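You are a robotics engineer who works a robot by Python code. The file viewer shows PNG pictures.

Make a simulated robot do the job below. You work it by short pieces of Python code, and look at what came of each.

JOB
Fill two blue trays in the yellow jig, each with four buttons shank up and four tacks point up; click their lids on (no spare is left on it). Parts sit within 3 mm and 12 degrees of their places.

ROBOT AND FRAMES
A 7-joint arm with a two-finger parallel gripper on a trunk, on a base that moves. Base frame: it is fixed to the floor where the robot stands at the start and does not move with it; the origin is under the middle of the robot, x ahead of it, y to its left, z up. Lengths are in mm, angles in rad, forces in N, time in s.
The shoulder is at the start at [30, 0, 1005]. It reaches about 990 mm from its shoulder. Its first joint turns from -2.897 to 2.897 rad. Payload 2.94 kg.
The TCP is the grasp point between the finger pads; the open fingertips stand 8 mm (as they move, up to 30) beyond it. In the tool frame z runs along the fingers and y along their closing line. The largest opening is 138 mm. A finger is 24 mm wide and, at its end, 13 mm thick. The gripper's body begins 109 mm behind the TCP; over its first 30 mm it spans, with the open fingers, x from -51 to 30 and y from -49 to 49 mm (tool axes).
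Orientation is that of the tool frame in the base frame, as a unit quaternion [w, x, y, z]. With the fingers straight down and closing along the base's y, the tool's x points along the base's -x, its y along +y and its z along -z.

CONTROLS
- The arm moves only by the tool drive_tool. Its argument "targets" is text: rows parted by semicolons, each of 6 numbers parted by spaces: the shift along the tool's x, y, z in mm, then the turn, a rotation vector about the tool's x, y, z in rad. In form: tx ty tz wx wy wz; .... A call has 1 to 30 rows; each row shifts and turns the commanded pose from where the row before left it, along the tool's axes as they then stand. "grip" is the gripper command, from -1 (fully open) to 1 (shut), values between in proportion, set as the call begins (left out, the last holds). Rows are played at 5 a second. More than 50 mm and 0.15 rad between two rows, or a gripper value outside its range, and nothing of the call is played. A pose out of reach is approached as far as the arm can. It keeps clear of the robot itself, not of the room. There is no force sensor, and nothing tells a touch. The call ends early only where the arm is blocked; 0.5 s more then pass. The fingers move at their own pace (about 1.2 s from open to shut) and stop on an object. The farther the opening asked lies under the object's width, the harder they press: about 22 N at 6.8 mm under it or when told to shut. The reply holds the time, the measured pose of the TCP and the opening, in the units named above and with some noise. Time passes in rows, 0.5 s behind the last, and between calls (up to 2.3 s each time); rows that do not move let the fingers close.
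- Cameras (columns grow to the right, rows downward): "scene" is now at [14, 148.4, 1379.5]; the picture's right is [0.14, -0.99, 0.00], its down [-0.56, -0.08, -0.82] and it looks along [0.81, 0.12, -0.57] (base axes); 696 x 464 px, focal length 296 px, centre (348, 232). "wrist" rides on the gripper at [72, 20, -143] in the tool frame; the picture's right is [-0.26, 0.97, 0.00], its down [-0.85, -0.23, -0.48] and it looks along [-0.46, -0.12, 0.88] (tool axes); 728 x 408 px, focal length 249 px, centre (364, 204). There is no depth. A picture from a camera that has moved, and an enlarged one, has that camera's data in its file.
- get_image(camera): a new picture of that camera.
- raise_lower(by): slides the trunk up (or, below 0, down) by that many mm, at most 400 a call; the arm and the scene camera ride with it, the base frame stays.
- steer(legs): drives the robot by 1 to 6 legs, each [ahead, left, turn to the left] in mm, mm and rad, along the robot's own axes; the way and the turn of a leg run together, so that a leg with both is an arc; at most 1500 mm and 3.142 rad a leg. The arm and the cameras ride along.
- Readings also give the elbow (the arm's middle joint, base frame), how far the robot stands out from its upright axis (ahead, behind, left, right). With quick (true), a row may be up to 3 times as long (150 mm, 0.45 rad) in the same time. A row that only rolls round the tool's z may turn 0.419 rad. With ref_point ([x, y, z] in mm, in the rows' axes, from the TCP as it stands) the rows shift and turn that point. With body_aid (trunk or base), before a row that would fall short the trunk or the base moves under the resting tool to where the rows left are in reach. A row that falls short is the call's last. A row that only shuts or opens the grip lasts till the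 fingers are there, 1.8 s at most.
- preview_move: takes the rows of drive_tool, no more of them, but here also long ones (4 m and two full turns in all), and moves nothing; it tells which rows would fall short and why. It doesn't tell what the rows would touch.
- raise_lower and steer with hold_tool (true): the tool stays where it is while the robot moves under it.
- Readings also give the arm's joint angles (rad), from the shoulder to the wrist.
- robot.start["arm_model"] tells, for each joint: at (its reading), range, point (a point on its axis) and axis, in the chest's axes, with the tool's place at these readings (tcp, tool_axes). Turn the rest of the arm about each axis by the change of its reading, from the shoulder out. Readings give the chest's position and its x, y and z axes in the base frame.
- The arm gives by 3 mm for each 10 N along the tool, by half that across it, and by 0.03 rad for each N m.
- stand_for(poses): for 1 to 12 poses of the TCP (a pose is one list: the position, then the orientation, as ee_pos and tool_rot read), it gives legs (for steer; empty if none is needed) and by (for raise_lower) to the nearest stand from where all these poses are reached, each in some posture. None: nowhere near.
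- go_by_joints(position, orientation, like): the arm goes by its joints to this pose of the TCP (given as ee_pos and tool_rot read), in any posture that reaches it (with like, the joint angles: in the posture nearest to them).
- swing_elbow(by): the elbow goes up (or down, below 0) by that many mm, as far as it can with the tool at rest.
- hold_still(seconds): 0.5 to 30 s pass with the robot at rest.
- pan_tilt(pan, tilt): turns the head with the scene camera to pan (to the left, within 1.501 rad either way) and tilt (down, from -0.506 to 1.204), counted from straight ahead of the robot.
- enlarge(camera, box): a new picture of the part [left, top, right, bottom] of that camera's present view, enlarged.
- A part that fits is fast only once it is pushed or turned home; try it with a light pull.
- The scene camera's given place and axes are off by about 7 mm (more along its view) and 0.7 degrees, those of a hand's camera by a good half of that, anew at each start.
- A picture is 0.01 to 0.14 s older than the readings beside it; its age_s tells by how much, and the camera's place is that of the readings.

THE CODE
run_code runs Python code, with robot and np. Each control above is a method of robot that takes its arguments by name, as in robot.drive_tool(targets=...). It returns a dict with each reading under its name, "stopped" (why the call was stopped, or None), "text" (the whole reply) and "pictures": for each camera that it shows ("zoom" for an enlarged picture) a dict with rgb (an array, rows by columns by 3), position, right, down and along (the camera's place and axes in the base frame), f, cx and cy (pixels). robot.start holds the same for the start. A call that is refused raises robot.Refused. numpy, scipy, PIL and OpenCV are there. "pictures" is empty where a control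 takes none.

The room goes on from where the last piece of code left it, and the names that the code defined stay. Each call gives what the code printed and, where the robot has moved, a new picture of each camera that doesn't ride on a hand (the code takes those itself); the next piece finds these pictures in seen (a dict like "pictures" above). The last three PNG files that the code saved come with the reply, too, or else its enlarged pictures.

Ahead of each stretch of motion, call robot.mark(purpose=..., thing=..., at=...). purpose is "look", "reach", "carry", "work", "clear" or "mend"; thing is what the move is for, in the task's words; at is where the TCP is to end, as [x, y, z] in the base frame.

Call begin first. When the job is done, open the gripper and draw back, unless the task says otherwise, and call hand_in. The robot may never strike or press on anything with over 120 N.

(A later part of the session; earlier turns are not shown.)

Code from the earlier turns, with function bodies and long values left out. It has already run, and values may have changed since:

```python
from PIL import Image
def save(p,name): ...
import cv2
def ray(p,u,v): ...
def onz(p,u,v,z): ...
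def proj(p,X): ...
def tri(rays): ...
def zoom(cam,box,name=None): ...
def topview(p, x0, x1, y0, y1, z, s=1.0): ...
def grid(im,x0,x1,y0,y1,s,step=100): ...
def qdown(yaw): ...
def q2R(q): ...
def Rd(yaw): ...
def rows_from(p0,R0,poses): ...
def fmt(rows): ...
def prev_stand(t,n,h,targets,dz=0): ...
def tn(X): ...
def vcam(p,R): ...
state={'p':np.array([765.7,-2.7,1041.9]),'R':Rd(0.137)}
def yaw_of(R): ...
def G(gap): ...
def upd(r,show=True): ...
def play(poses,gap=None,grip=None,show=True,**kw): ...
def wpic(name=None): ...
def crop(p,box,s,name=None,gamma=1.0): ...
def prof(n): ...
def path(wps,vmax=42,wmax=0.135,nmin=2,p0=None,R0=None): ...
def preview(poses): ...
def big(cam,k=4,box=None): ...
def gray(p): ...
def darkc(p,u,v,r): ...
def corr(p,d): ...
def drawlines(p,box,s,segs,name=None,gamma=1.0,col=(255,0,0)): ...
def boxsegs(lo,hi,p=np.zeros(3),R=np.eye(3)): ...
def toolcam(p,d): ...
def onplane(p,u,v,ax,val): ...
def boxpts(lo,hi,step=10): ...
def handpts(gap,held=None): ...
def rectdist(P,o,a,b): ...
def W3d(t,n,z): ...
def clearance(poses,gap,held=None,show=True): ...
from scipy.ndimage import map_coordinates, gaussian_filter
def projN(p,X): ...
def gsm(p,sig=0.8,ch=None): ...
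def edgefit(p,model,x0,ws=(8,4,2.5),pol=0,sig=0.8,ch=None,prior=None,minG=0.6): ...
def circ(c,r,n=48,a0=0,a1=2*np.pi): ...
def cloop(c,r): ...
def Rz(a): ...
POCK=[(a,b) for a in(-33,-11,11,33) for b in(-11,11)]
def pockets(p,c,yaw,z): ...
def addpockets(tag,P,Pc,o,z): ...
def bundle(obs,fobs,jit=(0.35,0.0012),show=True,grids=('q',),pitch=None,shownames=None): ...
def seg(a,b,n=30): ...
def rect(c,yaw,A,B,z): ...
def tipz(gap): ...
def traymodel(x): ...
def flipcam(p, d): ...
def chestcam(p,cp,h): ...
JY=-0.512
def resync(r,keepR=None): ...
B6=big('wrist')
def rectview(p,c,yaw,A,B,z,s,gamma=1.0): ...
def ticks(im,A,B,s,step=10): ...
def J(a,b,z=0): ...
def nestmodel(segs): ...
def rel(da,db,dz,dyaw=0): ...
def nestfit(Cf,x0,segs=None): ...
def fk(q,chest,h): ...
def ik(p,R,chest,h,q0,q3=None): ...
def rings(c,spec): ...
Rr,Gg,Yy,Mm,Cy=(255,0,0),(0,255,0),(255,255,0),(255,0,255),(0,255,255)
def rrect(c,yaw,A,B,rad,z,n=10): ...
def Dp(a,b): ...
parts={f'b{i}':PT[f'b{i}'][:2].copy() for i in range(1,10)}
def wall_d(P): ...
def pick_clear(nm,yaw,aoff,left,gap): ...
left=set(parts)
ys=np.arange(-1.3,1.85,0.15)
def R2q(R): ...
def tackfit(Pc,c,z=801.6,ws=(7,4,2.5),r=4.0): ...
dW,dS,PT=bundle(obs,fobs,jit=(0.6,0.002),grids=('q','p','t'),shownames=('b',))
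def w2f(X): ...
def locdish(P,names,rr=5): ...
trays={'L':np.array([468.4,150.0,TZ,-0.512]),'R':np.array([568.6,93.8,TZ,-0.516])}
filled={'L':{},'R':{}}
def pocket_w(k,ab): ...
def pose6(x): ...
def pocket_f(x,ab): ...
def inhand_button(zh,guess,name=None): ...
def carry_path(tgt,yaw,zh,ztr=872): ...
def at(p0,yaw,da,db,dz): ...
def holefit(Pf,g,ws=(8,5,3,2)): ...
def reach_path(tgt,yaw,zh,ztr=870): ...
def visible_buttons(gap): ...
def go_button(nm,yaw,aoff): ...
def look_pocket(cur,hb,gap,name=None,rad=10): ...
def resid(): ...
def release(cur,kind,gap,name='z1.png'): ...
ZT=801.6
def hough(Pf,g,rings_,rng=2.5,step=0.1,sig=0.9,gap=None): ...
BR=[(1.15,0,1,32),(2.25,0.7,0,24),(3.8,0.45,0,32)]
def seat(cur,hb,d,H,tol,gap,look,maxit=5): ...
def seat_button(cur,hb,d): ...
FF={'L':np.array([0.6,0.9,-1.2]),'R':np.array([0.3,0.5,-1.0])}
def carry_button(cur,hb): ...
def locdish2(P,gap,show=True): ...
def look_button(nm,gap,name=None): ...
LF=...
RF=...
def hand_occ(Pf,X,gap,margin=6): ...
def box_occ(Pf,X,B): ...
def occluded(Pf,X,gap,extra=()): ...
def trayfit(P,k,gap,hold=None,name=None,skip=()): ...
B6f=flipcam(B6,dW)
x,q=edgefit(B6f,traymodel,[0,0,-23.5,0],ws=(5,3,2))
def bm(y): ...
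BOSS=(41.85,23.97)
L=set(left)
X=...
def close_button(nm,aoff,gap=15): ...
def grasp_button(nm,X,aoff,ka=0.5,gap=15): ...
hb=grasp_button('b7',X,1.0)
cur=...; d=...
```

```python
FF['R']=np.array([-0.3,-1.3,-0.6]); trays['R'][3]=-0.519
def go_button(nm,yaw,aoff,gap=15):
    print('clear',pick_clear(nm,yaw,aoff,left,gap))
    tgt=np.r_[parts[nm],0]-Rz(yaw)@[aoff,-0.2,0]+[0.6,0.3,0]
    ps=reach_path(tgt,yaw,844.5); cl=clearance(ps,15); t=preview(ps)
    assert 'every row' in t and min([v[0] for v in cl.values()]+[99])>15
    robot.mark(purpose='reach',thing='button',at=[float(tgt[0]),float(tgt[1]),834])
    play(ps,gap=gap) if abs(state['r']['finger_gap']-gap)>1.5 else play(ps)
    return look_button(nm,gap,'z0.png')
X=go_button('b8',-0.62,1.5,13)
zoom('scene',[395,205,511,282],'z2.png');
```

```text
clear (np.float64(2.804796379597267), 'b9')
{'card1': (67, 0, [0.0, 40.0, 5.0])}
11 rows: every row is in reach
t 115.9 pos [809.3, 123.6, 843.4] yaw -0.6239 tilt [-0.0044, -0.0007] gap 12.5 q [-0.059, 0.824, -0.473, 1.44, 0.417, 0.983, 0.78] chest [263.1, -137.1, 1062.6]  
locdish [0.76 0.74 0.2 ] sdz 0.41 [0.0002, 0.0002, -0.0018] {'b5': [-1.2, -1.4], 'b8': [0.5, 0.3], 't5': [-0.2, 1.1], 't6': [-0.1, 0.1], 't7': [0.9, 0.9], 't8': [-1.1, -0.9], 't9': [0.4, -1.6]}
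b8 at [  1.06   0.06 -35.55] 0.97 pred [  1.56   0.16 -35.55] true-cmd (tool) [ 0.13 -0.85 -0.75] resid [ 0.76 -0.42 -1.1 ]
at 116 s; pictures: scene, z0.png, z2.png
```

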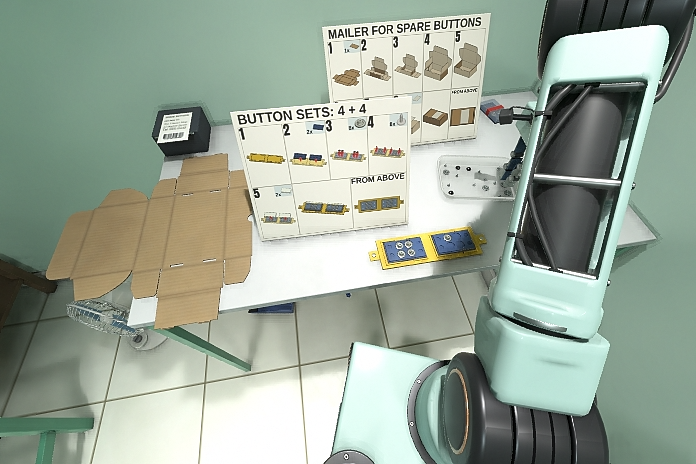

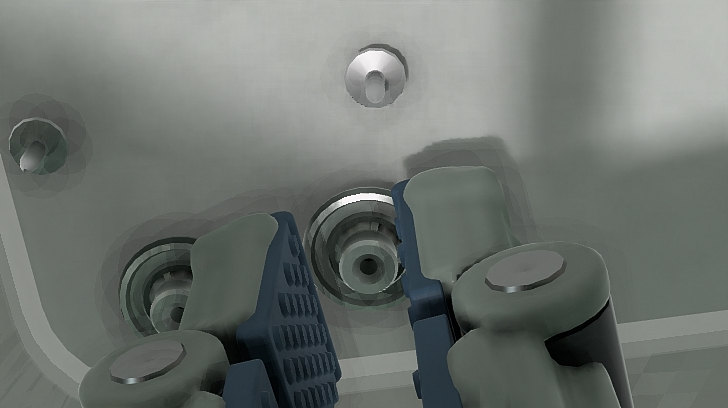

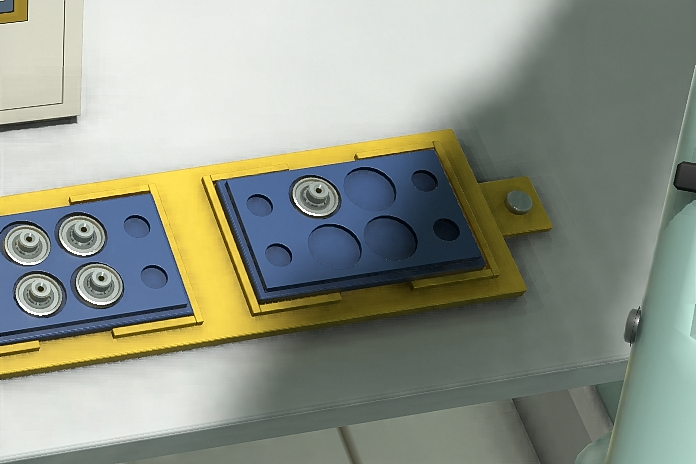

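```python
hb=grasp_button('b8',X,1.5,gap=12.5)
if hb is not None:
    cur=('R',(11,-11)); d=carry_button(cur,hb)
    if seat_button(cur,hb,d):
        X=go_button('b5',0.45,-4.5,13)
        zoom('scene',[395,205,511,282],'z2.png')
```

```text
t 116.8 pos [808.6, 123.4, 835.2] yaw -0.6239 tilt [-0.0019, 0.0006] gap 12.5 q [-0.058, 0.836, -0.468, 1.445, 0.422, 0.962, 0.777] chest [263.0, -137.3, 1062.6]  
locdish [1.1  0.16 0.25] sdz 0.47 [-0.0005, 0.0003, 0.002] {'b5': [-1.2, -0.8], 't5': [-0.1, 1.5], 't6': [0.2, 1.1], 't7': [1.3, 1.6], 't8': [0.1, -0.3], 't9': [1.2, -0.3]}
b8 at [  0.84  -0.45 -25.98] 0.95 pred [  2.24  -0.25 -25.98] true-cmd (tool) [ 0.56 -0.53  0.53] resid [ 0.52 -1.17  1.55]
t 122.1 pos [808.2, 123.8, 834.7] yaw -0.6239 tilt [-0.0019, 0.0006] gap 7.6 q [-0.059, 0.836, -0.468, 1.447, 0.422, 0.96, 0.777] chest [263.0, -137.2, 1062.6]  
in hand [  1.34  -0.2  -25.98] 0.8243191402682535
{}
12 rows: every row is in reach
t 124.8 pos [570.6, 82.7, 848.7] yaw 0.2708 tilt [0.0005, -0.004] gap 7.6 q [-0.222, 0.297, -0.309, 2.304, 0.161, 0.564, 0.194] chest [263.1, -137.1, 1062.6]  
tray [  2.12  12.5  -35.18] -0.791 n 200 239 inl 0.87 med 0.29
pocket - part [ 0.69 -2.86 -9.2 ] true-cmd (tool) [-0.99  1.56 -0.5 ]
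t 125.3 pos [571.6, 78.9, 846.6] yaw 0.2708 tilt [-0.0014, -0.0042] gap 7.6 q [-0.211, 0.298, -0.309, 2.304, 0.166, 0.56, 0.178] chest [263.1, -137.2, 1062.6]  
tray [  0.6   15.41 -32.8 ] -0.7914 n 202 244 inl 0.86 med 0.34
pocket - part [-0.83  0.06 -6.82] true-cmd (tool) [ 0.02  0.78 -1.18]
t 125.6 pos [571.4, 78.7, 846.3] yaw 0.2708 tilt [-0.0014, -0.0042] gap 7.6 q [-0.211, 0.3, -0.309, 2.304, 0.166, 0.559, 0.18] chest [263.1, -137.2, 1062.6]  
tray [  1.38  15.89 -33.94] -0.7929 n 197 239 inl 0.82 med 0.31
pocket - part [-0.08  0.54 -7.96] true-cmd (tool) [-0.11  0.26 -0.64]
t 126.2 pos [572.5, 78.8, 843.1] yaw 0.2708 tilt [-0.0014, -0.0042] gap 7.6 q [-0.208, 0.309, -0.305, 2.307, 0.171, 0.55, 0.176] chest [263.2, -137.1, 1062.6]  
tray [  1.76  15.59 -30.  ] -0.7915 n 213 241 inl 0.82 med 0.43
pocket - part [ 0.32  0.24 -4.02] true-cmd (tool) [-0.47  0.29 -1.22]
t 126.8 pos [571.0, 78.3, 843.0] yaw 0.2688 tilt [0.0037, 0.0025] gap 12.6 q [-0.206, 0.304, -0.304, 2.314, 0.175, 0.539, 0.171] chest [263.0, -137.2, 1062.6]  
clear (np.float64(8.35966727487958), 't4')
{}
8 rows: every row is in reach
t 128.7 pos [767.2, 150.5, 843.1] yaw 0.4497 tilt [0.0019, 0.0004] gap 12.6 q [0.0, 0.721, -0.234, 1.56, 0.197, 0.881, -0.079] chest [263.1, -137.2, 1062.6]  
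locdish [ 0.55 -1.26  1.32] sdz 0.21 [0.0, 0.0002, -0.0021] {'b5': [-0.1, -0.1], 'b9': [0.0, 0.1], 't2': [-0.3, -0.1], 't3': [0.2, -0.1], 't4': [-0.2, 0.6], 't9': [1.4, -1.2]}
b5 at [ -4.55  -2.12 -34.28] 0.96 pred [ -4.55  -2.12 -34.28] true-cmd (tool) [-0.62  1.91 -2.02] resid [-0.17  1.31 -1.4 ]
at 129 s; pictures: scene, z1.png, z0.png, z2.png
```

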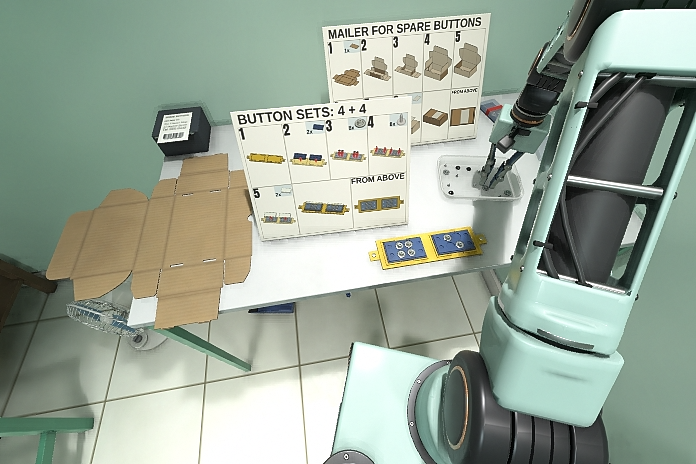

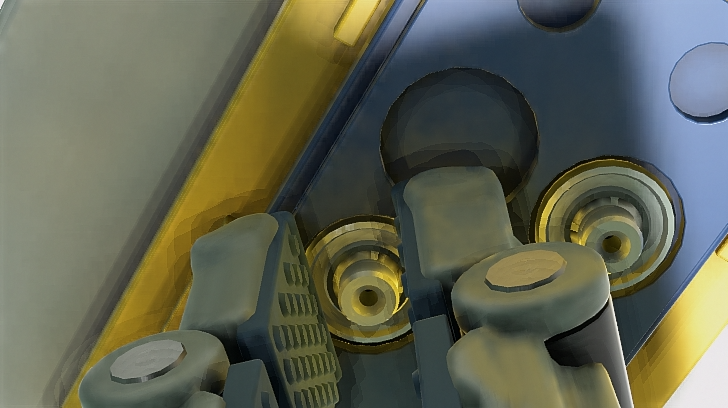

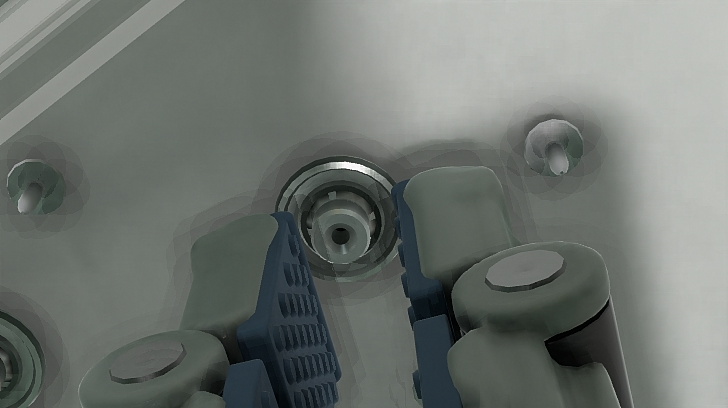

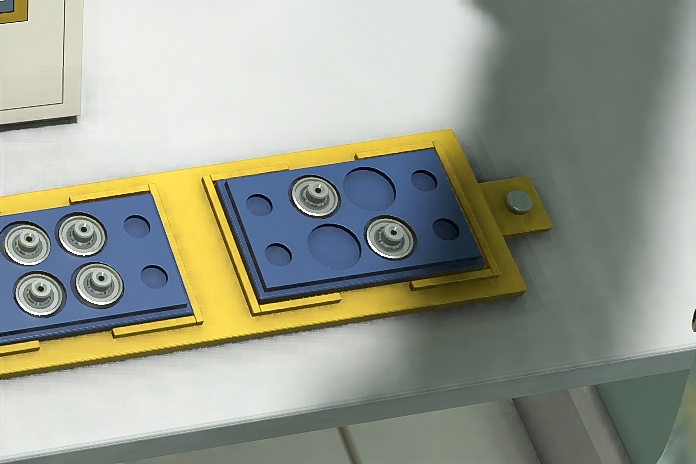

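```python
FF['R']=np.array([-0.4,-0.2,-0.7])
hb=grasp_button('b5',X,-4.5,gap=12.6)
if hb is not None:
    cur=('R',(11,11)); d=carry_button(cur,hb)
    if seat_button(cur,hb,d):
        for ao in (4,5.5,7): print(ao,[(round(y,2),round(pick_clear('b9',y,ao,left,12.6)[0],1),pick_clear('b9',y,ao,left,12.6)[1]) for y in np.arange(-1.1,-0.5,0.1)])
```

```text
t 129.6 pos [768.1, 148.3, 834.9] yaw 0.4497 tilt [0.0039, 0.0009] gap 12.6 q [0.009, 0.735, -0.23, 1.566, 0.201, 0.862, -0.086] chest [263.0, -137.2, 1062.6]  
locdish [ 0.16 -0.51  0.73] sdz 0.26 [0.0006, 0.0001, -0.0017] {'b9': [-0.0, 0.2], 't3': [-0.4, -0.1], 't4': [-0.0, -0.2], 't9': [1.5, -1.4]}
b5 at [ -4.75   0.5  -25.97] 0.93 pred [ -4.85   0.5  -25.97] true-cmd (tool) [-0.4   0.63 -0.74] resid [-0.29  0.28 -0.02]
t 130.3 pos [767.8, 148.5, 832.8] yaw 0.4497 tilt [0.0035, 0.0028] gap 7.0 q [0.009, 0.735, -0.23, 1.566, 0.201, 0.862, -0.087] chest [263.1, -137.2, 1062.5]  
in hand [ -4.35  -0.3  -25.97] 0.860625469161074
{}
8 rows: every row is in reach
t 132.2 pos [587.5, 101.3, 847.3] yaw 0.2770 tilt [-0.004, -0.0006] gap 7.0 q [-0.201, 0.347, -0.278, 2.218, 0.169, 0.599, 0.197] chest [263.1, -137.2, 1062.6]  
tray [-20.5   -2.04 -34.61] -0.8002 n 306 336 inl 0.91 med 0.47
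pocket - part [-0.6  -2.07 -8.64] true-cmd (tool) [ 0.2   1.87 -1.16]
t 132.8 pos [589.1, 100.3, 846.1] yaw 0.2770 tilt [-0.0023, 0.0017] gap 7.0 q [-0.195, 0.349, -0.276, 2.222, 0.171, 0.593, 0.19] chest [263.1, -137.2, 1062.6]  
tray [-20.5    0.04 -33.03] -0.7999 n 298 337 inl 0.89 med 0.39
pocket - part [-0.6   0.02 -7.06] true-cmd (tool) [ 0.64  1.33 -1.6 ]
t 133.6 pos [586.3, 99.5, 844.9] yaw 0.2770 tilt [-0.0042, 0.0014] gap 7.0 q [-0.19, 0.351, -0.276, 2.225, 0.173, 0.588, 0.185] chest [263.0, -137.3, 1062.6]  
tray [-19.81   0.95 -31.69] -0.7994 n 299 322 inl 0.79 med 0.51
pocket - part [ 0.09  0.93 -5.71] true-cmd (tool) [ 0.25  0.41 -0.49]
t 134.2 pos [586.3, 99.7, 844.7] yaw 0.2770 tilt [-0.004, -0.0006] gap 7.0 q [-0.194, 0.353, -0.276, 2.225, 0.171, 0.588, 0.188] chest [262.9, -137.4, 1062.6]  
tray [-19.76   0.91 -31.72] -0.8015 n 280 321 inl 0.88 med 0.52
pocket - part [ 0.14  0.86 -5.74] true-cmd (tool) [0.16 0.02 0.65]
t 134.7 pos [587.9, 99.7, 844.4] yaw 0.2770 tilt [-0.004, -0.0006] gap 7.0 q [-0.195, 0.353, -0.276, 2.224, 0.171, 0.586, 0.19] chest [262.9, -137.5, 1062.7]  
tray [-19.73   0.75 -31.64] -0.8019 n 297 325 inl 0.89 med 0.50
pocket - part [ 0.17  0.69 -5.66] true-cmd (tool) [ 0.06 -0.24  1.72]
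t 135.4 pos [587.6, 98.7, 842.1] yaw 0.2770 tilt [-0.0023, 0.0017] gap 7.0 q [-0.192, 0.358, -0.272, 2.225, 0.176, 0.579, 0.185] chest [262.8, -137.4, 1062.6]  
tray [-19.44   0.14 -28.96] -0.8007 n 278 329 inl 0.88 med 0.38
pocket - part [ 0.46  0.1  -2.99] true-cmd (tool) [-0.31 -0.    0.11]
t 136.0 pos [587.6, 98.7, 842.4] yaw 0.2688 tilt [-0.0025, 0.0037] gap 13.0 q [-0.19, 0.356, -0.272, 2.227, 0.18, 0.579, 0.19] chest [262.9, -137.3, 1062.6]  
4 [(np.float64(-1.1), np.float64(1.7), 'wall'), (np.float64(-1.0), np.float64(2.3), 'wall'), (np.float64(-0.9), np.float64(2.6), 'wall'), (np.float64(-0.8), np.float64(2.8), 'wall'), (np.float64(-0.7), np.float64(2.7), 'wall'), (np.float64(-0.6), np.float64(1.6), 'wall'), (np.float64(-0.5), np.float64(0.4), 'wall')]
5.5 [(np.float64(-1.1), np.float64(1.6), 't9'), (np.float64(-1.0), np.float64(1.1), 't9'), (np.float64(-0.9), np.float64(2.7), 't9'), (np.float64(-0.8), np.float64(3.2), 'wall'), (np.float64(-0.7), np.float64(3.0), 'wall'), (np.float64(-0.6), np.float64(1.4), 'wall'), (np.float64(-0.5), np.float64(0.1), 'wall')]
7 [(np.float64(-1.1), np.float64(1.6), 't9'), (np.float64(-1.0), np.float64(-0.0), 't9'), (np.float64(-0.9), np.float64(1.2), 't9'), (np.float64(-0.8), np.float64(3.0), 't9'), (np.float64(-0.7), np.float64(2.9), 'wall'), (np.float64(-0.6), np.float64(1.2), 'wall'), (np.float64(-0.5), np.float64(-0.3), 'wall')]
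at 136 s; pictures: scene, z0.png, z2.png, z1.png
```

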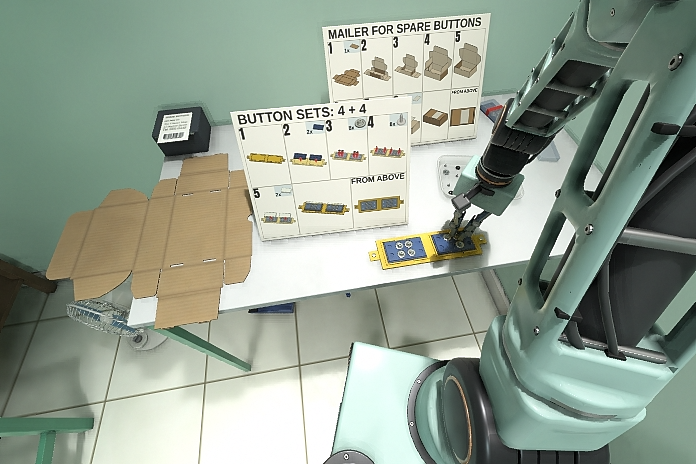

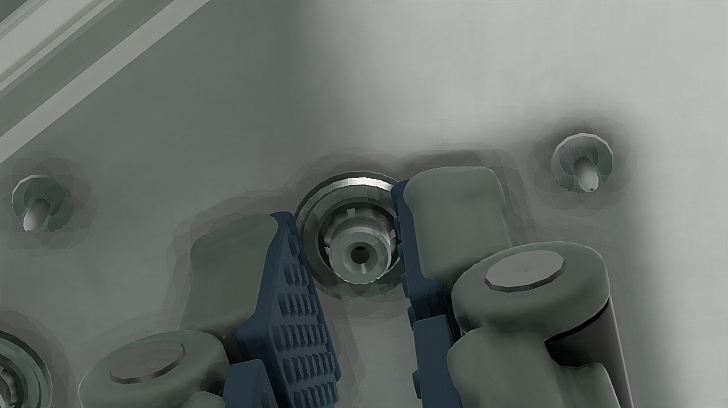

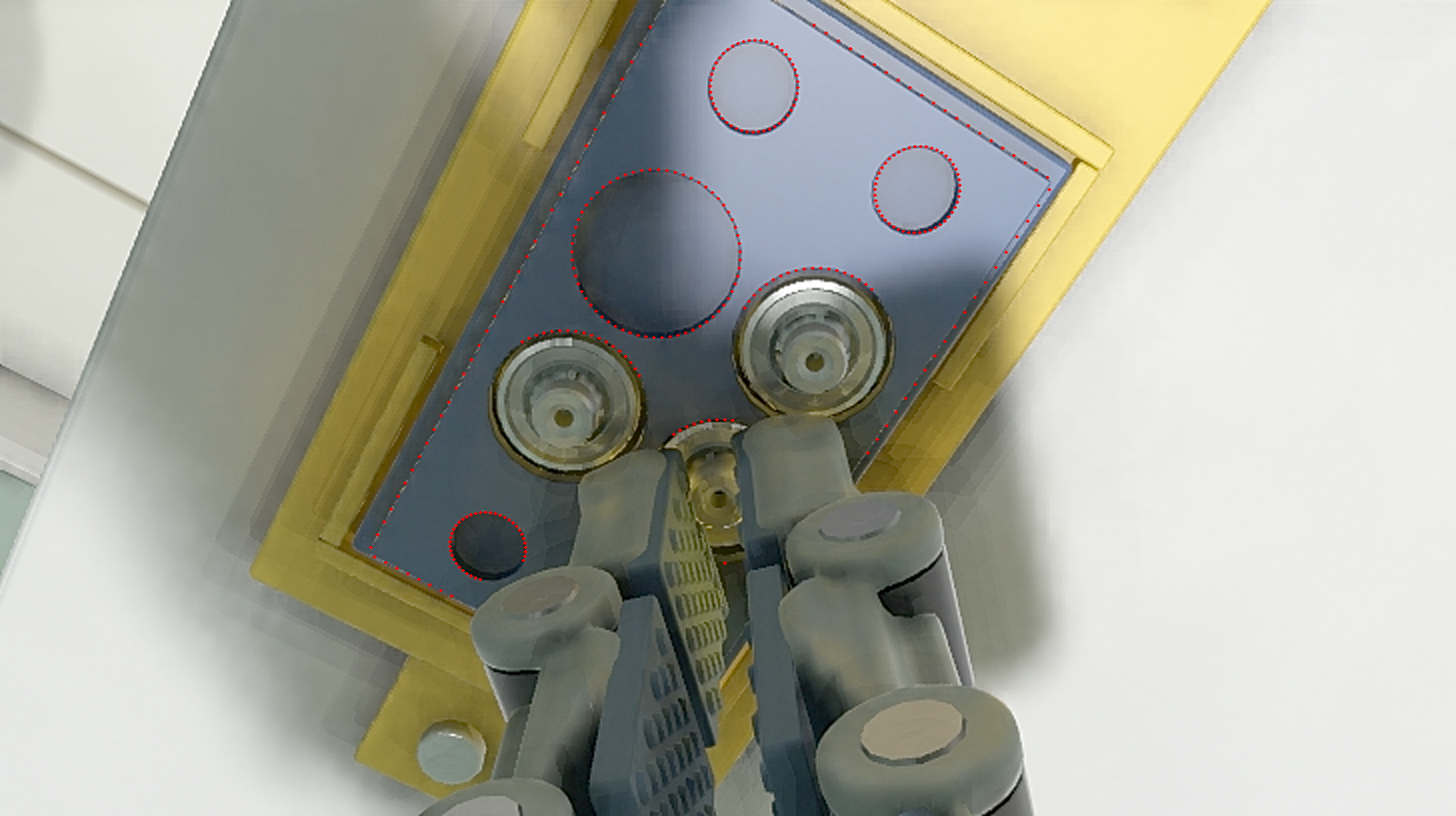

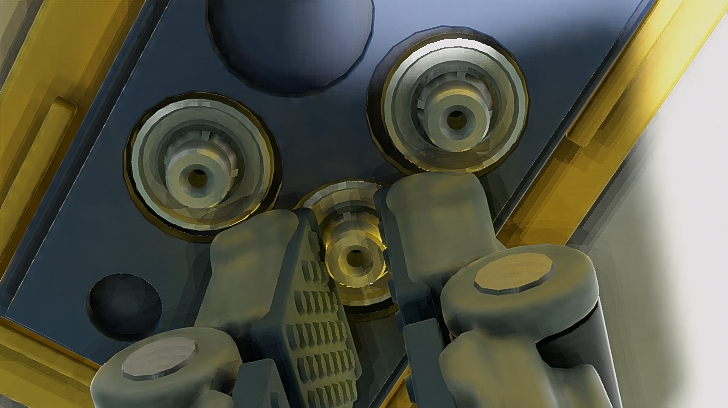

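```python
X=go_button('b9',-0.78,5.0,13)
zoom('scene',[395,205,511,282],'z2.png');
```

```text
clear (np.float64(2.9492149925253948), 'wall')
{}
13 rows: every row is in reach
t 139.0 pos [790.8, 105.8, 843.8] yaw -0.7796 tilt [-0.0008, -0.0018] gap 12.9 q [-0.086, 0.768, -0.504, 1.552, 0.428, 0.934, 0.899] chest [262.6, -137.8, 1061.9]  
locdish [0.31 0.61 0.54] sdz 0.48 [0.0, -0.0, 0.0006] {'t6': [-0.4, 0.2], 't7': [0.9, 0.9], 't8': [-0.1, -0.3], 't9': [-0.2, -1.3]}
b9 at [  4.95  -0.29 -35.41] 0.96 pred [  5.45  -0.09 -35.41] true-cmd (tool) [-0.16 -0.54 -0.89] resid [-0.7  -0.26 -0.7 ]
at 139 s; pictures: scene, z0.png, z2.png
```

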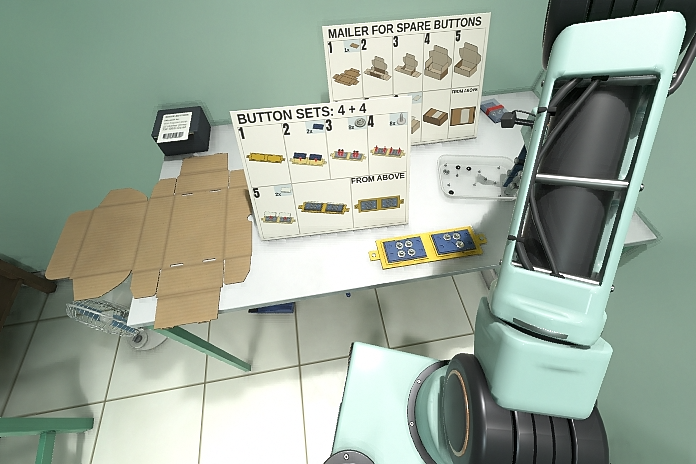

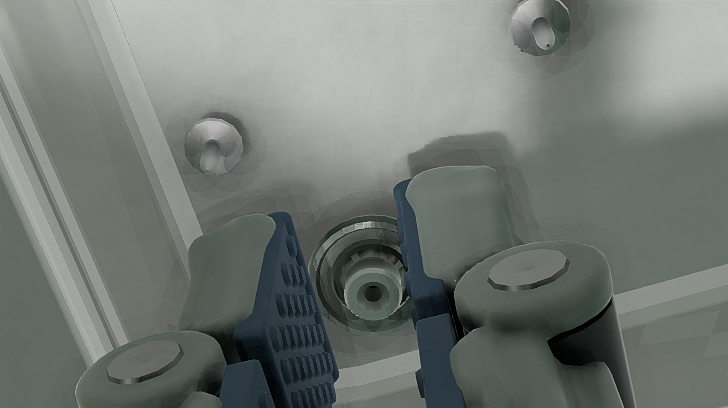

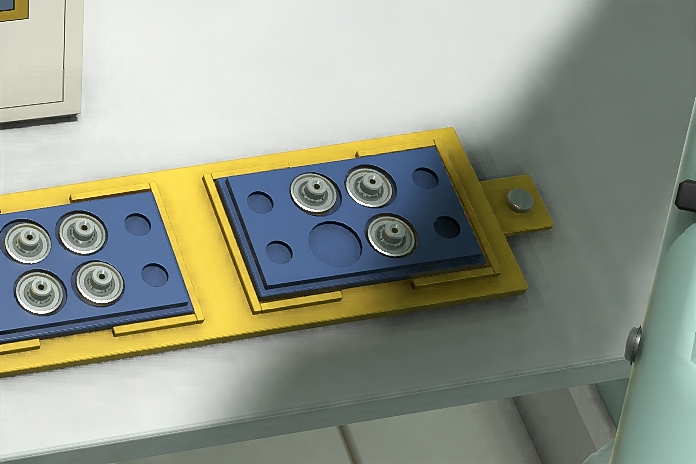

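```python
def seat(cur,hb,d,H,tol,gap,look,maxit=5):
    down=False
    for it in range(maxit):
        above=-d[2]-H; lat=np.hypot(d[0],d[1])
        if above<-1.0: return d
        if down and lat>0.5:     # may rest on the rim: unload, centre, come down again
            play([rel(0.4*d[0],0.4*d[1],1.5),rel(d[0],d[1],1.5),rel(d[0],d[1],-0.3)])
        elif lat>tol and not down:
            dz=-(above-1.1) if above>1.5 else (0 if above>0.4 else 0.6)
            play([rel(0.7*d[0],0.7*d[1],dz)])
        else:
            k=0.4; dz=-(above+1.9); play([rel(k*d[0],k*d[1],dz*0.6),rel(k*d[0],k*d[1],dz)]); down=True
        d=look()
    return d if -d[2]-H<-1.0 else None
def grasp_button(nm,X,aoff,ka=0.5,gap=15):
    dz=X[2]+25.0; da=ka*(X[0]-aoff); db=0.7*(X[1]+0.2)
    play([rel(da,db,dz*0.45),rel(da,db,dz*0.85),rel(da,db,dz)])
    return close_button(nm,aoff,gap)
hb=grasp_button('b9',X,5.0,gap=12.9)
if hb is not None:
    hb[2]+=0.4; hb[0]-=0.17
    cur=('R',(-11,-11)); d=carry_button(cur,hb)
    ok=seat_button(cur,hb,d)
```

```text
t 140.0 pos [793.3, 106.1, 834.1] yaw -0.7796 tilt [-0.0008, -0.0018] gap 12.9 q [-0.079, 0.787, -0.497, 1.548, 0.436, 0.918, 0.894] chest [262.5, -137.8, 1062.0]  
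locdish [-0.21  0.18  0.02] sdz 0.36 [0.0007, 0.0001, -0.0032] {'b9': [0.3, 0.2], 't6': [-0.5, -0.3], 't7': [0.6, 0.1], 't8': [-0.6, -0.1], 't9': [-0.8, -1.8]}
b9 at [  3.94  -1.58 -25.87] 0.94 pred [  4.14  -1.48 -25.87] true-cmd (tool) [ 0.87  0.81 -0.01] resid [0.89 1.78 0.01]
t 140.8 pos [791.1, 105.5, 833.7] yaw -0.7796 tilt [-0.0008, -0.0018] gap 7.1 q [-0.079, 0.787, -0.497, 1.55, 0.436, 0.918, 0.894] chest [262.5, -137.8, 1061.9]  
in hand [  4.34  -0.4  -25.87] 0.7160172775040836
{'card1': (79, 12, [-16.0, 37.0, 4.0])}
13 rows: every row is in reach
t 143.9 pos [547.8, 88.3, 845.9] yaw 0.2747 tilt [0.0, 0.0] gap 7.1 q [-0.264, 0.267, -0.297, 2.344, 0.15, 0.546, 0.25] chest [262.5, -137.8, 1061.9]  
tray [ 20.3    0.35 -33.88] -0.7997 n 111 124 inl 0.95 med 0.26
pocket - part [ 0.57  0.77 -8.41] true-cmd (tool) [-0.97 -0.97 -1.39]
t 144.3 pos [549.1, 89.6, 846.3] yaw 0.2728 tilt [-0.0003, 0.002] gap 7.1 q [-0.267, 0.269, -0.297, 2.342, 0.148, 0.548, 0.255] chest [262.6, -137.7, 1061.9]  
tray [ 20.08  -1.02 -34.02] -0.7972 n 116 128 inl 0.94 med 0.27
pocket - part [ 0.34 -0.64 -8.54] true-cmd (tool) [-1.14 -0.1  -0.55]
t 145.0 pos [549.7, 88.7, 842.1] yaw 0.2747 tilt [0.0, 0.0] gap 7.1 q [-0.26, 0.281, -0.291, 2.344, 0.157, 0.532, 0.243] chest [262.5, -137.8, 1062.0]  
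tray [ 19.73  -0.51 -29.45] -0.7961 n 110 125 inl 0.94 med 0.30
pocket - part [-0.   -0.15 -3.98] true-cmd (tool) [-0.93 -0.34 -1.27]
t 145.6 pos [549.9, 88.8, 842.5] yaw 0.2747 tilt [0.002, 0.0003] gap 13.3 q [-0.26, 0.279, -0.291, 2.344, 0.157, 0.534, 0.244] chest [262.5, -137.8, 1061.9]
at 146 s; pictures: scene, z0.png, z2.png, z1.png
```

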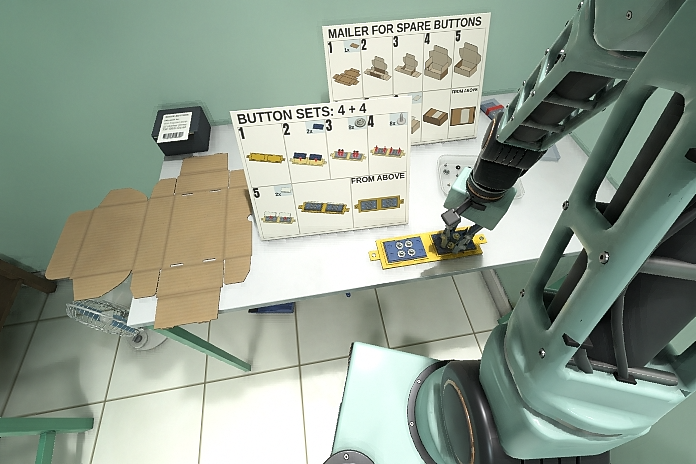

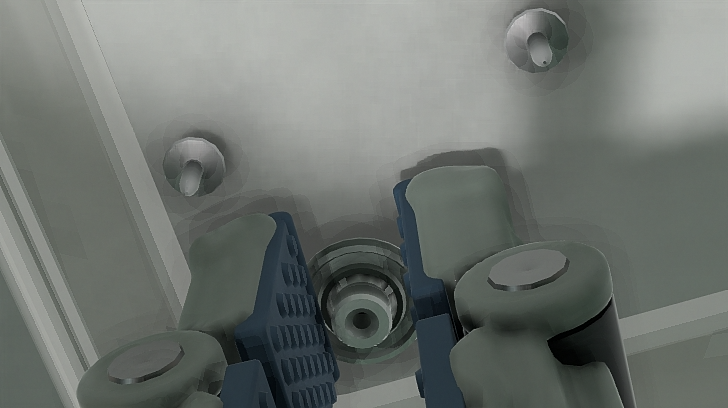

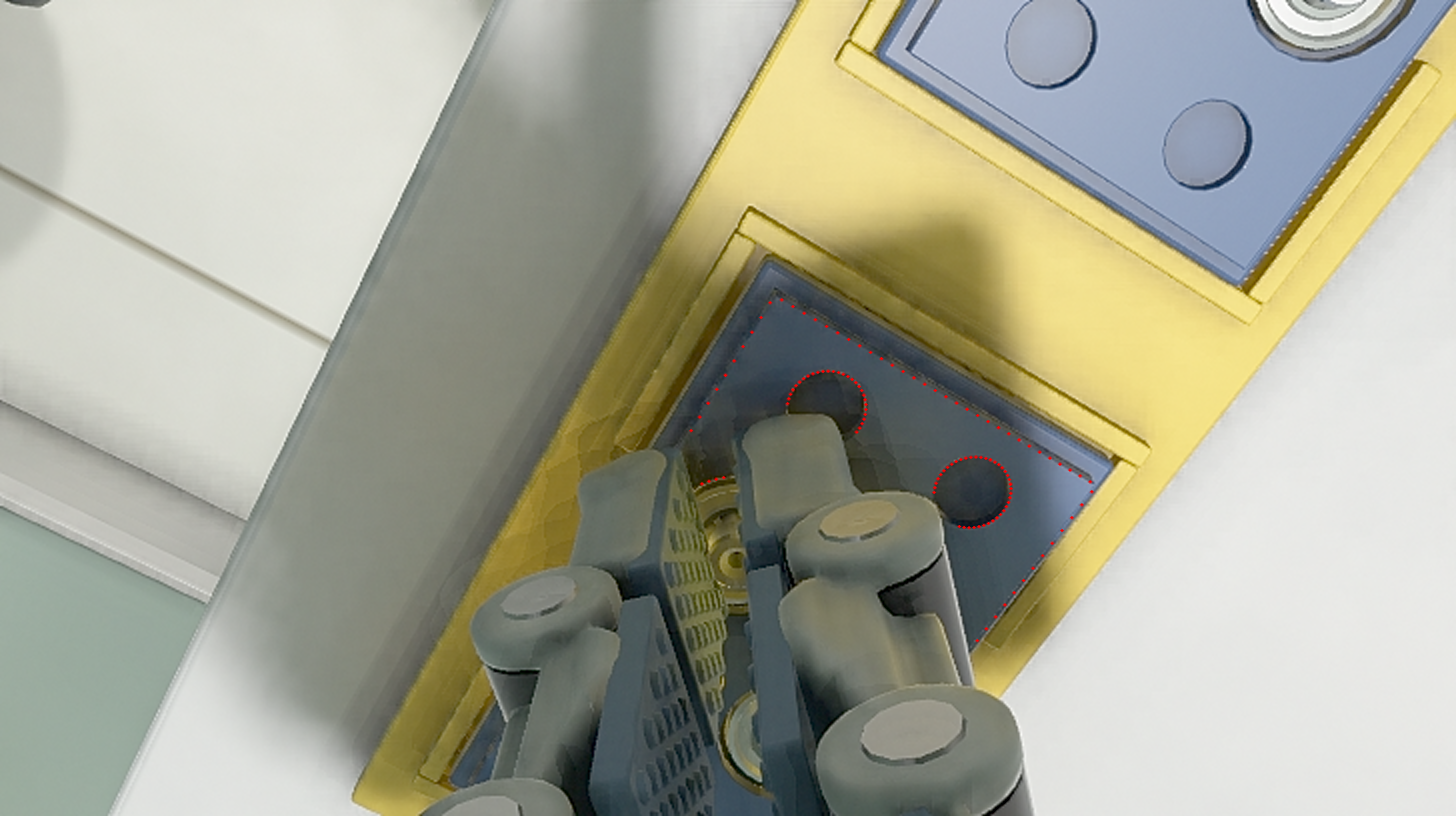

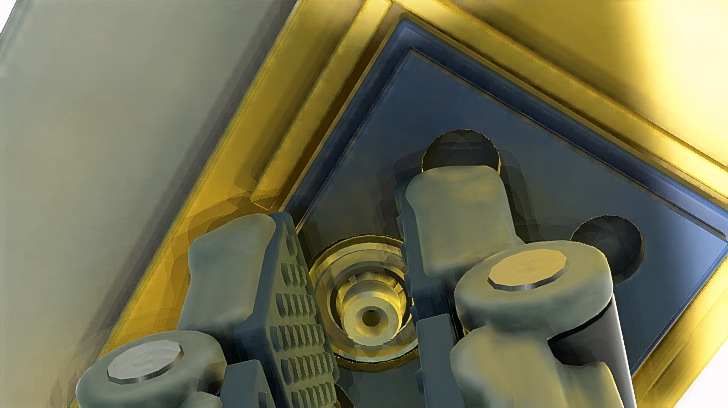

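```python
TG=8.5
def best_yaw(nm,aoff,L=None):
    L=L or left; c=[(min(pick_clear(nm,y,aoff,L,TG)[0],6)-1.2*abs(y-JY),y) for y in np.arange(-1.4,1.3,0.02)]; y=max(c)[1]; return round(float(y),2),pick_clear(nm,y,aoff,L,TG)
L=set(left)
for nm,ao in(('t4',-4),('t6',0),('t7',0),('t3',-4),('t5',0),('t2',-6),('t9',-7),('t8',7)):
    print(nm,ao,best_yaw(nm,ao,L)); L.discard(nm)
def look_tack(nm,gap,name=None):
    C2=zoom('wrist',[243,80,486,216]); f=locdish2(C2,gap); X=f(np.r_[parts[nm],ZT])
    C=zoom('wrist',[304,140,425,208]); Cf=flipcam(C,dW)
    P,T=circ(X,3.95,72); 
    Xh=X.copy()
    best=None
    for da,db in[(0,0),(.8,0),(-.8,0),(0,.8),(0,-.8)]:
        g=X+[da,db,0]; P,T=circ(g,3.95,72); ok=~hand_occ(Cf,P,gap,5)&~((P[:,0]>g[0]+2)&(np.abs(P[:,1]-g[1]+0.6)<1.8))
        if ok.sum()<10: continue
        x,q=edgefit(Cf,lambda x:(P[ok]+[x[0],x[1],0],T[ok]),[0,0],ws=(7,4,2.5),minG=0.4,prior=lambda x:(g[:2]+x-X[:2])/0.6)
        sc=q['n']*q['inl']/ok.sum()
        if best is None or sc>best[0]: best=(sc,g+[x[0],x[1],0],q)
    if best: Xh=best[1]
    y=yaw_of(state['R']); err=np.r_[parts[nm],ZT]-Rz(y)@Xh-state['p']
    print(nm,'at',Xh,best and (round(best[0],2),best[2]['N']),'pred',X,'true-cmd (tool)',Rz(-y)@err,'resid',resid())
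    if name:
        uv=proj(Cf,Xh).astype(int); box=[uv[0]-70,uv[1]-70,uv[0]+70,uv[1]+70]
        Image.fromarray(np.hstack([crop(Cf,box,5,None,0.8),drawlines(Cf,box,5,rings(Xh,[(3.95,Xh[2],Gg),(0.15,Xh[2]+9.6,Rr)]),gamma=0.8)])).save(name)
    return Xh
def go_tack(nm,yaw,aoff):
    print('clear',pick_clear(nm,yaw,aoff,left,TG))
    tgt=np.r_[parts[nm],0]-Rz(yaw)@[aoff,-0.2,0]+[0.5,0.2,0]
    ps=reach_path(tgt,yaw,846); cl=clearance(ps,15); t=preview(ps)
    assert 'every row' in t and min([v[0] for v in cl.values()]+[99])>15
    robot.mark(purpose='reach',thing='tack',at=[float(tgt[0]),float(tgt[1]),834.5])
    return ps
ps=go_tack('t4',-0.45,-4)
# the fingers still stand beside a button: narrow them only after the first rise
play(ps[:2]); play(ps[2:],gap=TG)
X=look_tack('t4',TG,'z0.png'); zoom('wrist',[304,140,425,208],'z1.png'); zoom('scene',[372,210,488,287],'z2.png');
```

```text
t4 -4 (-0.52, (np.float64(18.373196583812245), 't6'))
t6 0 (-0.52, (np.float64(6.287336036571471), 't7'))
t7 0 (-0.52, (np.float64(25.675031791272048), 't9'))
t3 -4 (0.44, (np.float64(6.0088486129073475), 'k3'))
t5 0 (-0.52, (np.float64(6.16270510922712), 'k2'))
t2 -6 (-0.62, (np.float64(1.3455239428311616), 'k1'))
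t9 -7 (0.82, (np.float64(2.9960160537839755), 'wall'))
t8 7 (0.68, (np.float64(3.3198941354005314), 'wall'))
clear (np.float64(19.173950208287714), 't6')
{'card1': (73, 5, [97.0, 43.0, -128.0])}
10 rows: every row is in reach
t 146.6 pos [586.2, 102.9, 871.0] yaw 0.1964 tilt [0.002, 0.0002] gap 13.3 q [-0.253, 0.286, -0.323, 2.206, 0.147, 0.665, 0.305] chest [262.5, -137.8, 1061.9]  
t 148.5 pos [751.6, 170.7, 845.6] yaw -0.4541 tilt [-0.0063, -0.0006] gap 8.3 q [-0.18, 0.744, -0.435, 1.566, 0.368, 0.918, 0.749] chest [262.8, -136.3, 1061.6]  
locdish [1.47 0.49 0.79] sdz 0.71 [0.0002, -0.0003, 0.0013] {'t3': [0.3, 0.1], 't5': [-0.4, -0.3]}
t4 at [ -2.22   0.18 -43.41] (np.float64(0.72), 36) pred [ -2.41   0.33 -43.41] true-cmd (tool) [-2.14 -0.78 -0.99] resid [-0.93 -0.87 -0.4 ]
at 149 s; pictures: scene, z0.png, z1.png, z2.png
```

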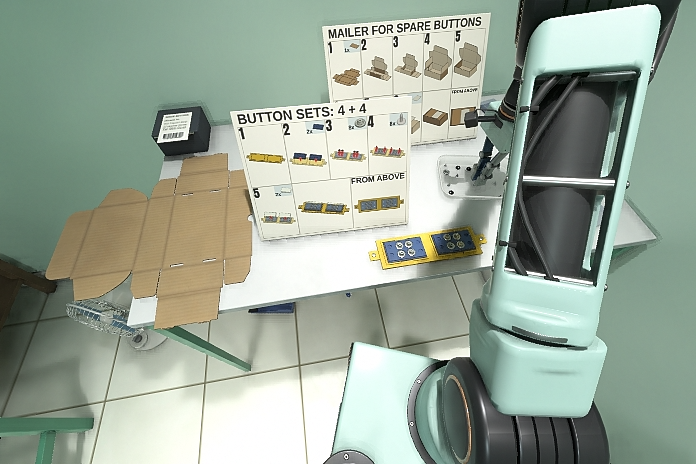

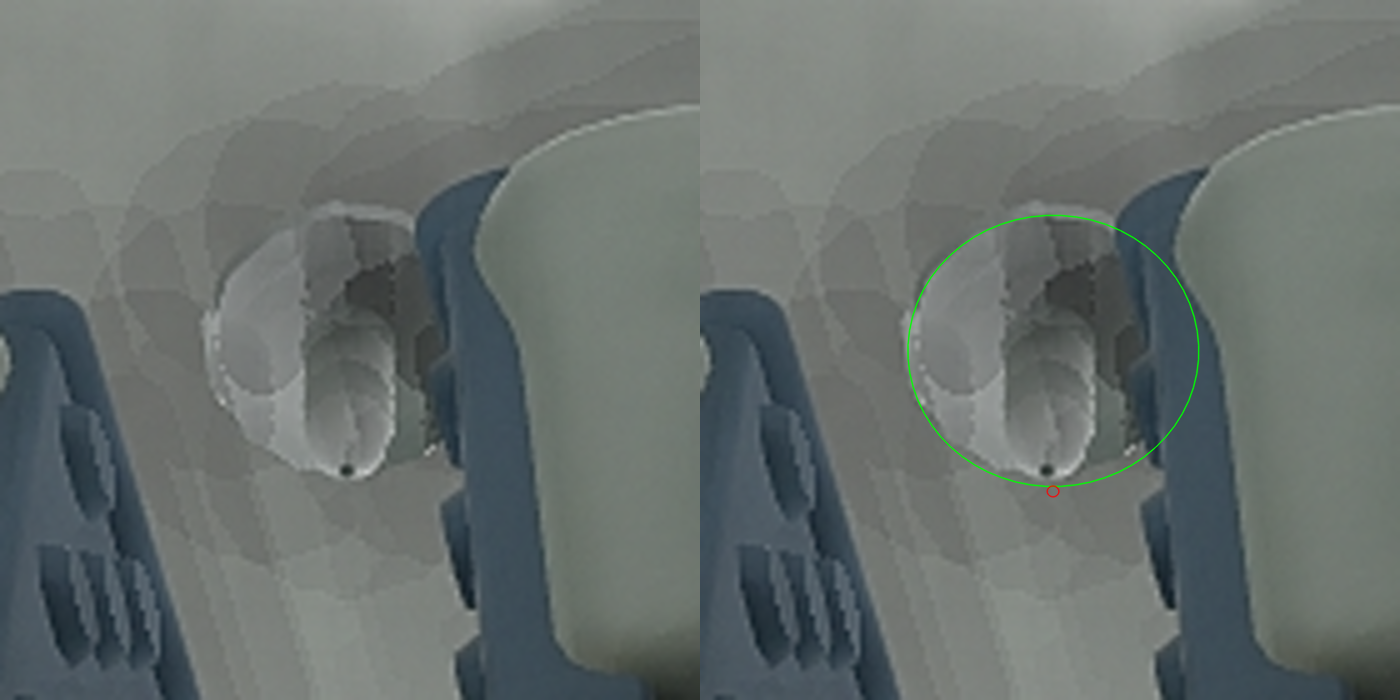

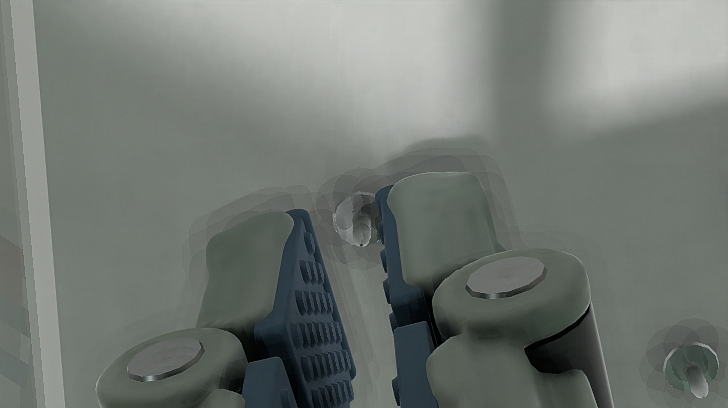

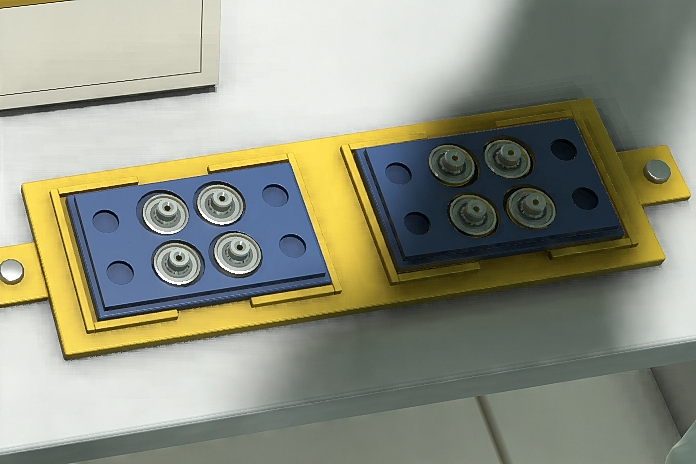

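```python
HT=9.1
def tipfind(Cf,X,rng=1.6):
    g=gsm(Cf,0.8); dog=gaussian_filter(g,2.2)-g
    s=np.arange(-rng,rng+1e-6,0.03); A,B=np.meshgrid(s,s,indexing='ij'); P=np.stack([A+X[0],B+X[1],0*A+X[2]+HT],-1)
    uv=projN(Cf,P)-0.5; sc=map_coordinates(dog,[uv[...,1],uv[...,0]],order=1)
    a=np.linspace(0,2*np.pi,12,endpoint=False); rr=2.6*Cf['f']/1493
    ring=np.min([map_coordinates(g,[uv[...,1]+rr*np.sin(t),uv[...,0]+rr*np.cos(t)],order=1) for t in a],0)-map_coordinates(g,[uv[...,1],uv[...,0]],order=1)
    i,j=np.unravel_index(ring.argmax(),ring.shape); return np.array([X[0]+s[i],X[1]+s[j],X[2]]),float(ring.max())
def look_tack(nm,gap,name=None,zprior=None):
    C2=zoom('wrist',[243,80,486,216]); f=locdish2(C2,gap); X=f(np.r_[parts[nm],ZT])
    if zprior is not None:
        Cf=flipcam(C2,dW); z=0.5*(X[2]+zprior); X=onz(Cf,*proj(Cf,X),z)
    C=zoom('wrist',[304,140,425,208]); Cf=flipcam(C,dW)
    Xh,sc=tipfind(Cf,X,2.0)
    y=yaw_of(state['R']); err=np.r_[parts[nm],ZT]-Rz(y)@Xh-state['p']
    print(nm,'at',Xh,'score %.1f'%sc,'pred',X,'true-cmd (tool)',Rz(-y)@err,'resid',resid())
    if name:
        uv=proj(Cf,Xh).astype(int); box=[uv[0]-70,uv[1]-60,uv[0]+70,uv[1]+70]
        Image.fromarray(np.hstack([crop(Cf,box,5,None,0.8),drawlines(Cf,box,5,rings(Xh,[(3.95,Xh[2],Gg),(0.4,Xh[2]+HT,Rr)]),gamma=0.8)])).save(name)
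    return Xh,sc
X,sc=look_tack('t4',TG,'z0.png')
def lower_tack(nm,X,aoff):
    dz=X[2]+32.3; da=0.5*(X[0]-aoff); db=0.7*(X[1]+0.2)
    play([rel(da,db,dz*0.4),rel(da,db,dz*0.85),rel(da,db,dz)])
    return look_tack(nm,TG,'z1.png',zprior=-32.9)
X,sc=lower_tack('t4',X,-4)
```

```text
locdish [1.49 0.48 0.78] sdz 0.71 [0.0002, -0.0003, 0.0013] {'t3': [0.3, 0.1], 't5': [-0.4, -0.3]}
t4 at [ -2.57   0.12 -43.43] score 29.7 pred [ -2.4    0.32 -43.43] true-cmd (tool) [-1.8  -0.72 -0.97] resid [-0.93 -0.87 -0.4 ]
t 149.4 pos [753.0, 171.5, 833.5] yaw -0.4541 tilt [-0.0043, -0.001] gap 8.3 q [-0.171, 0.766, -0.426, 1.564, 0.377, 0.897, 0.742] chest [262.8, -136.2, 1061.6]  
locdish [0.56 0.39 0.91] sdz 0.68 [0.0002, -0.0003, 0.0019] {'t3': [0.4, 0.3], 't5': [-0.5, -0.4]}
t4 at [ -4.93  -1.81 -32.29] score 3.0 pred [ -3.89  -0.62 -32.29] true-cmd (tool) [-0.15  0.99 -0.98] resid [-0.73  0.23 -1.37]
at 149 s; pictures: scene, z0.png, z1.png
```

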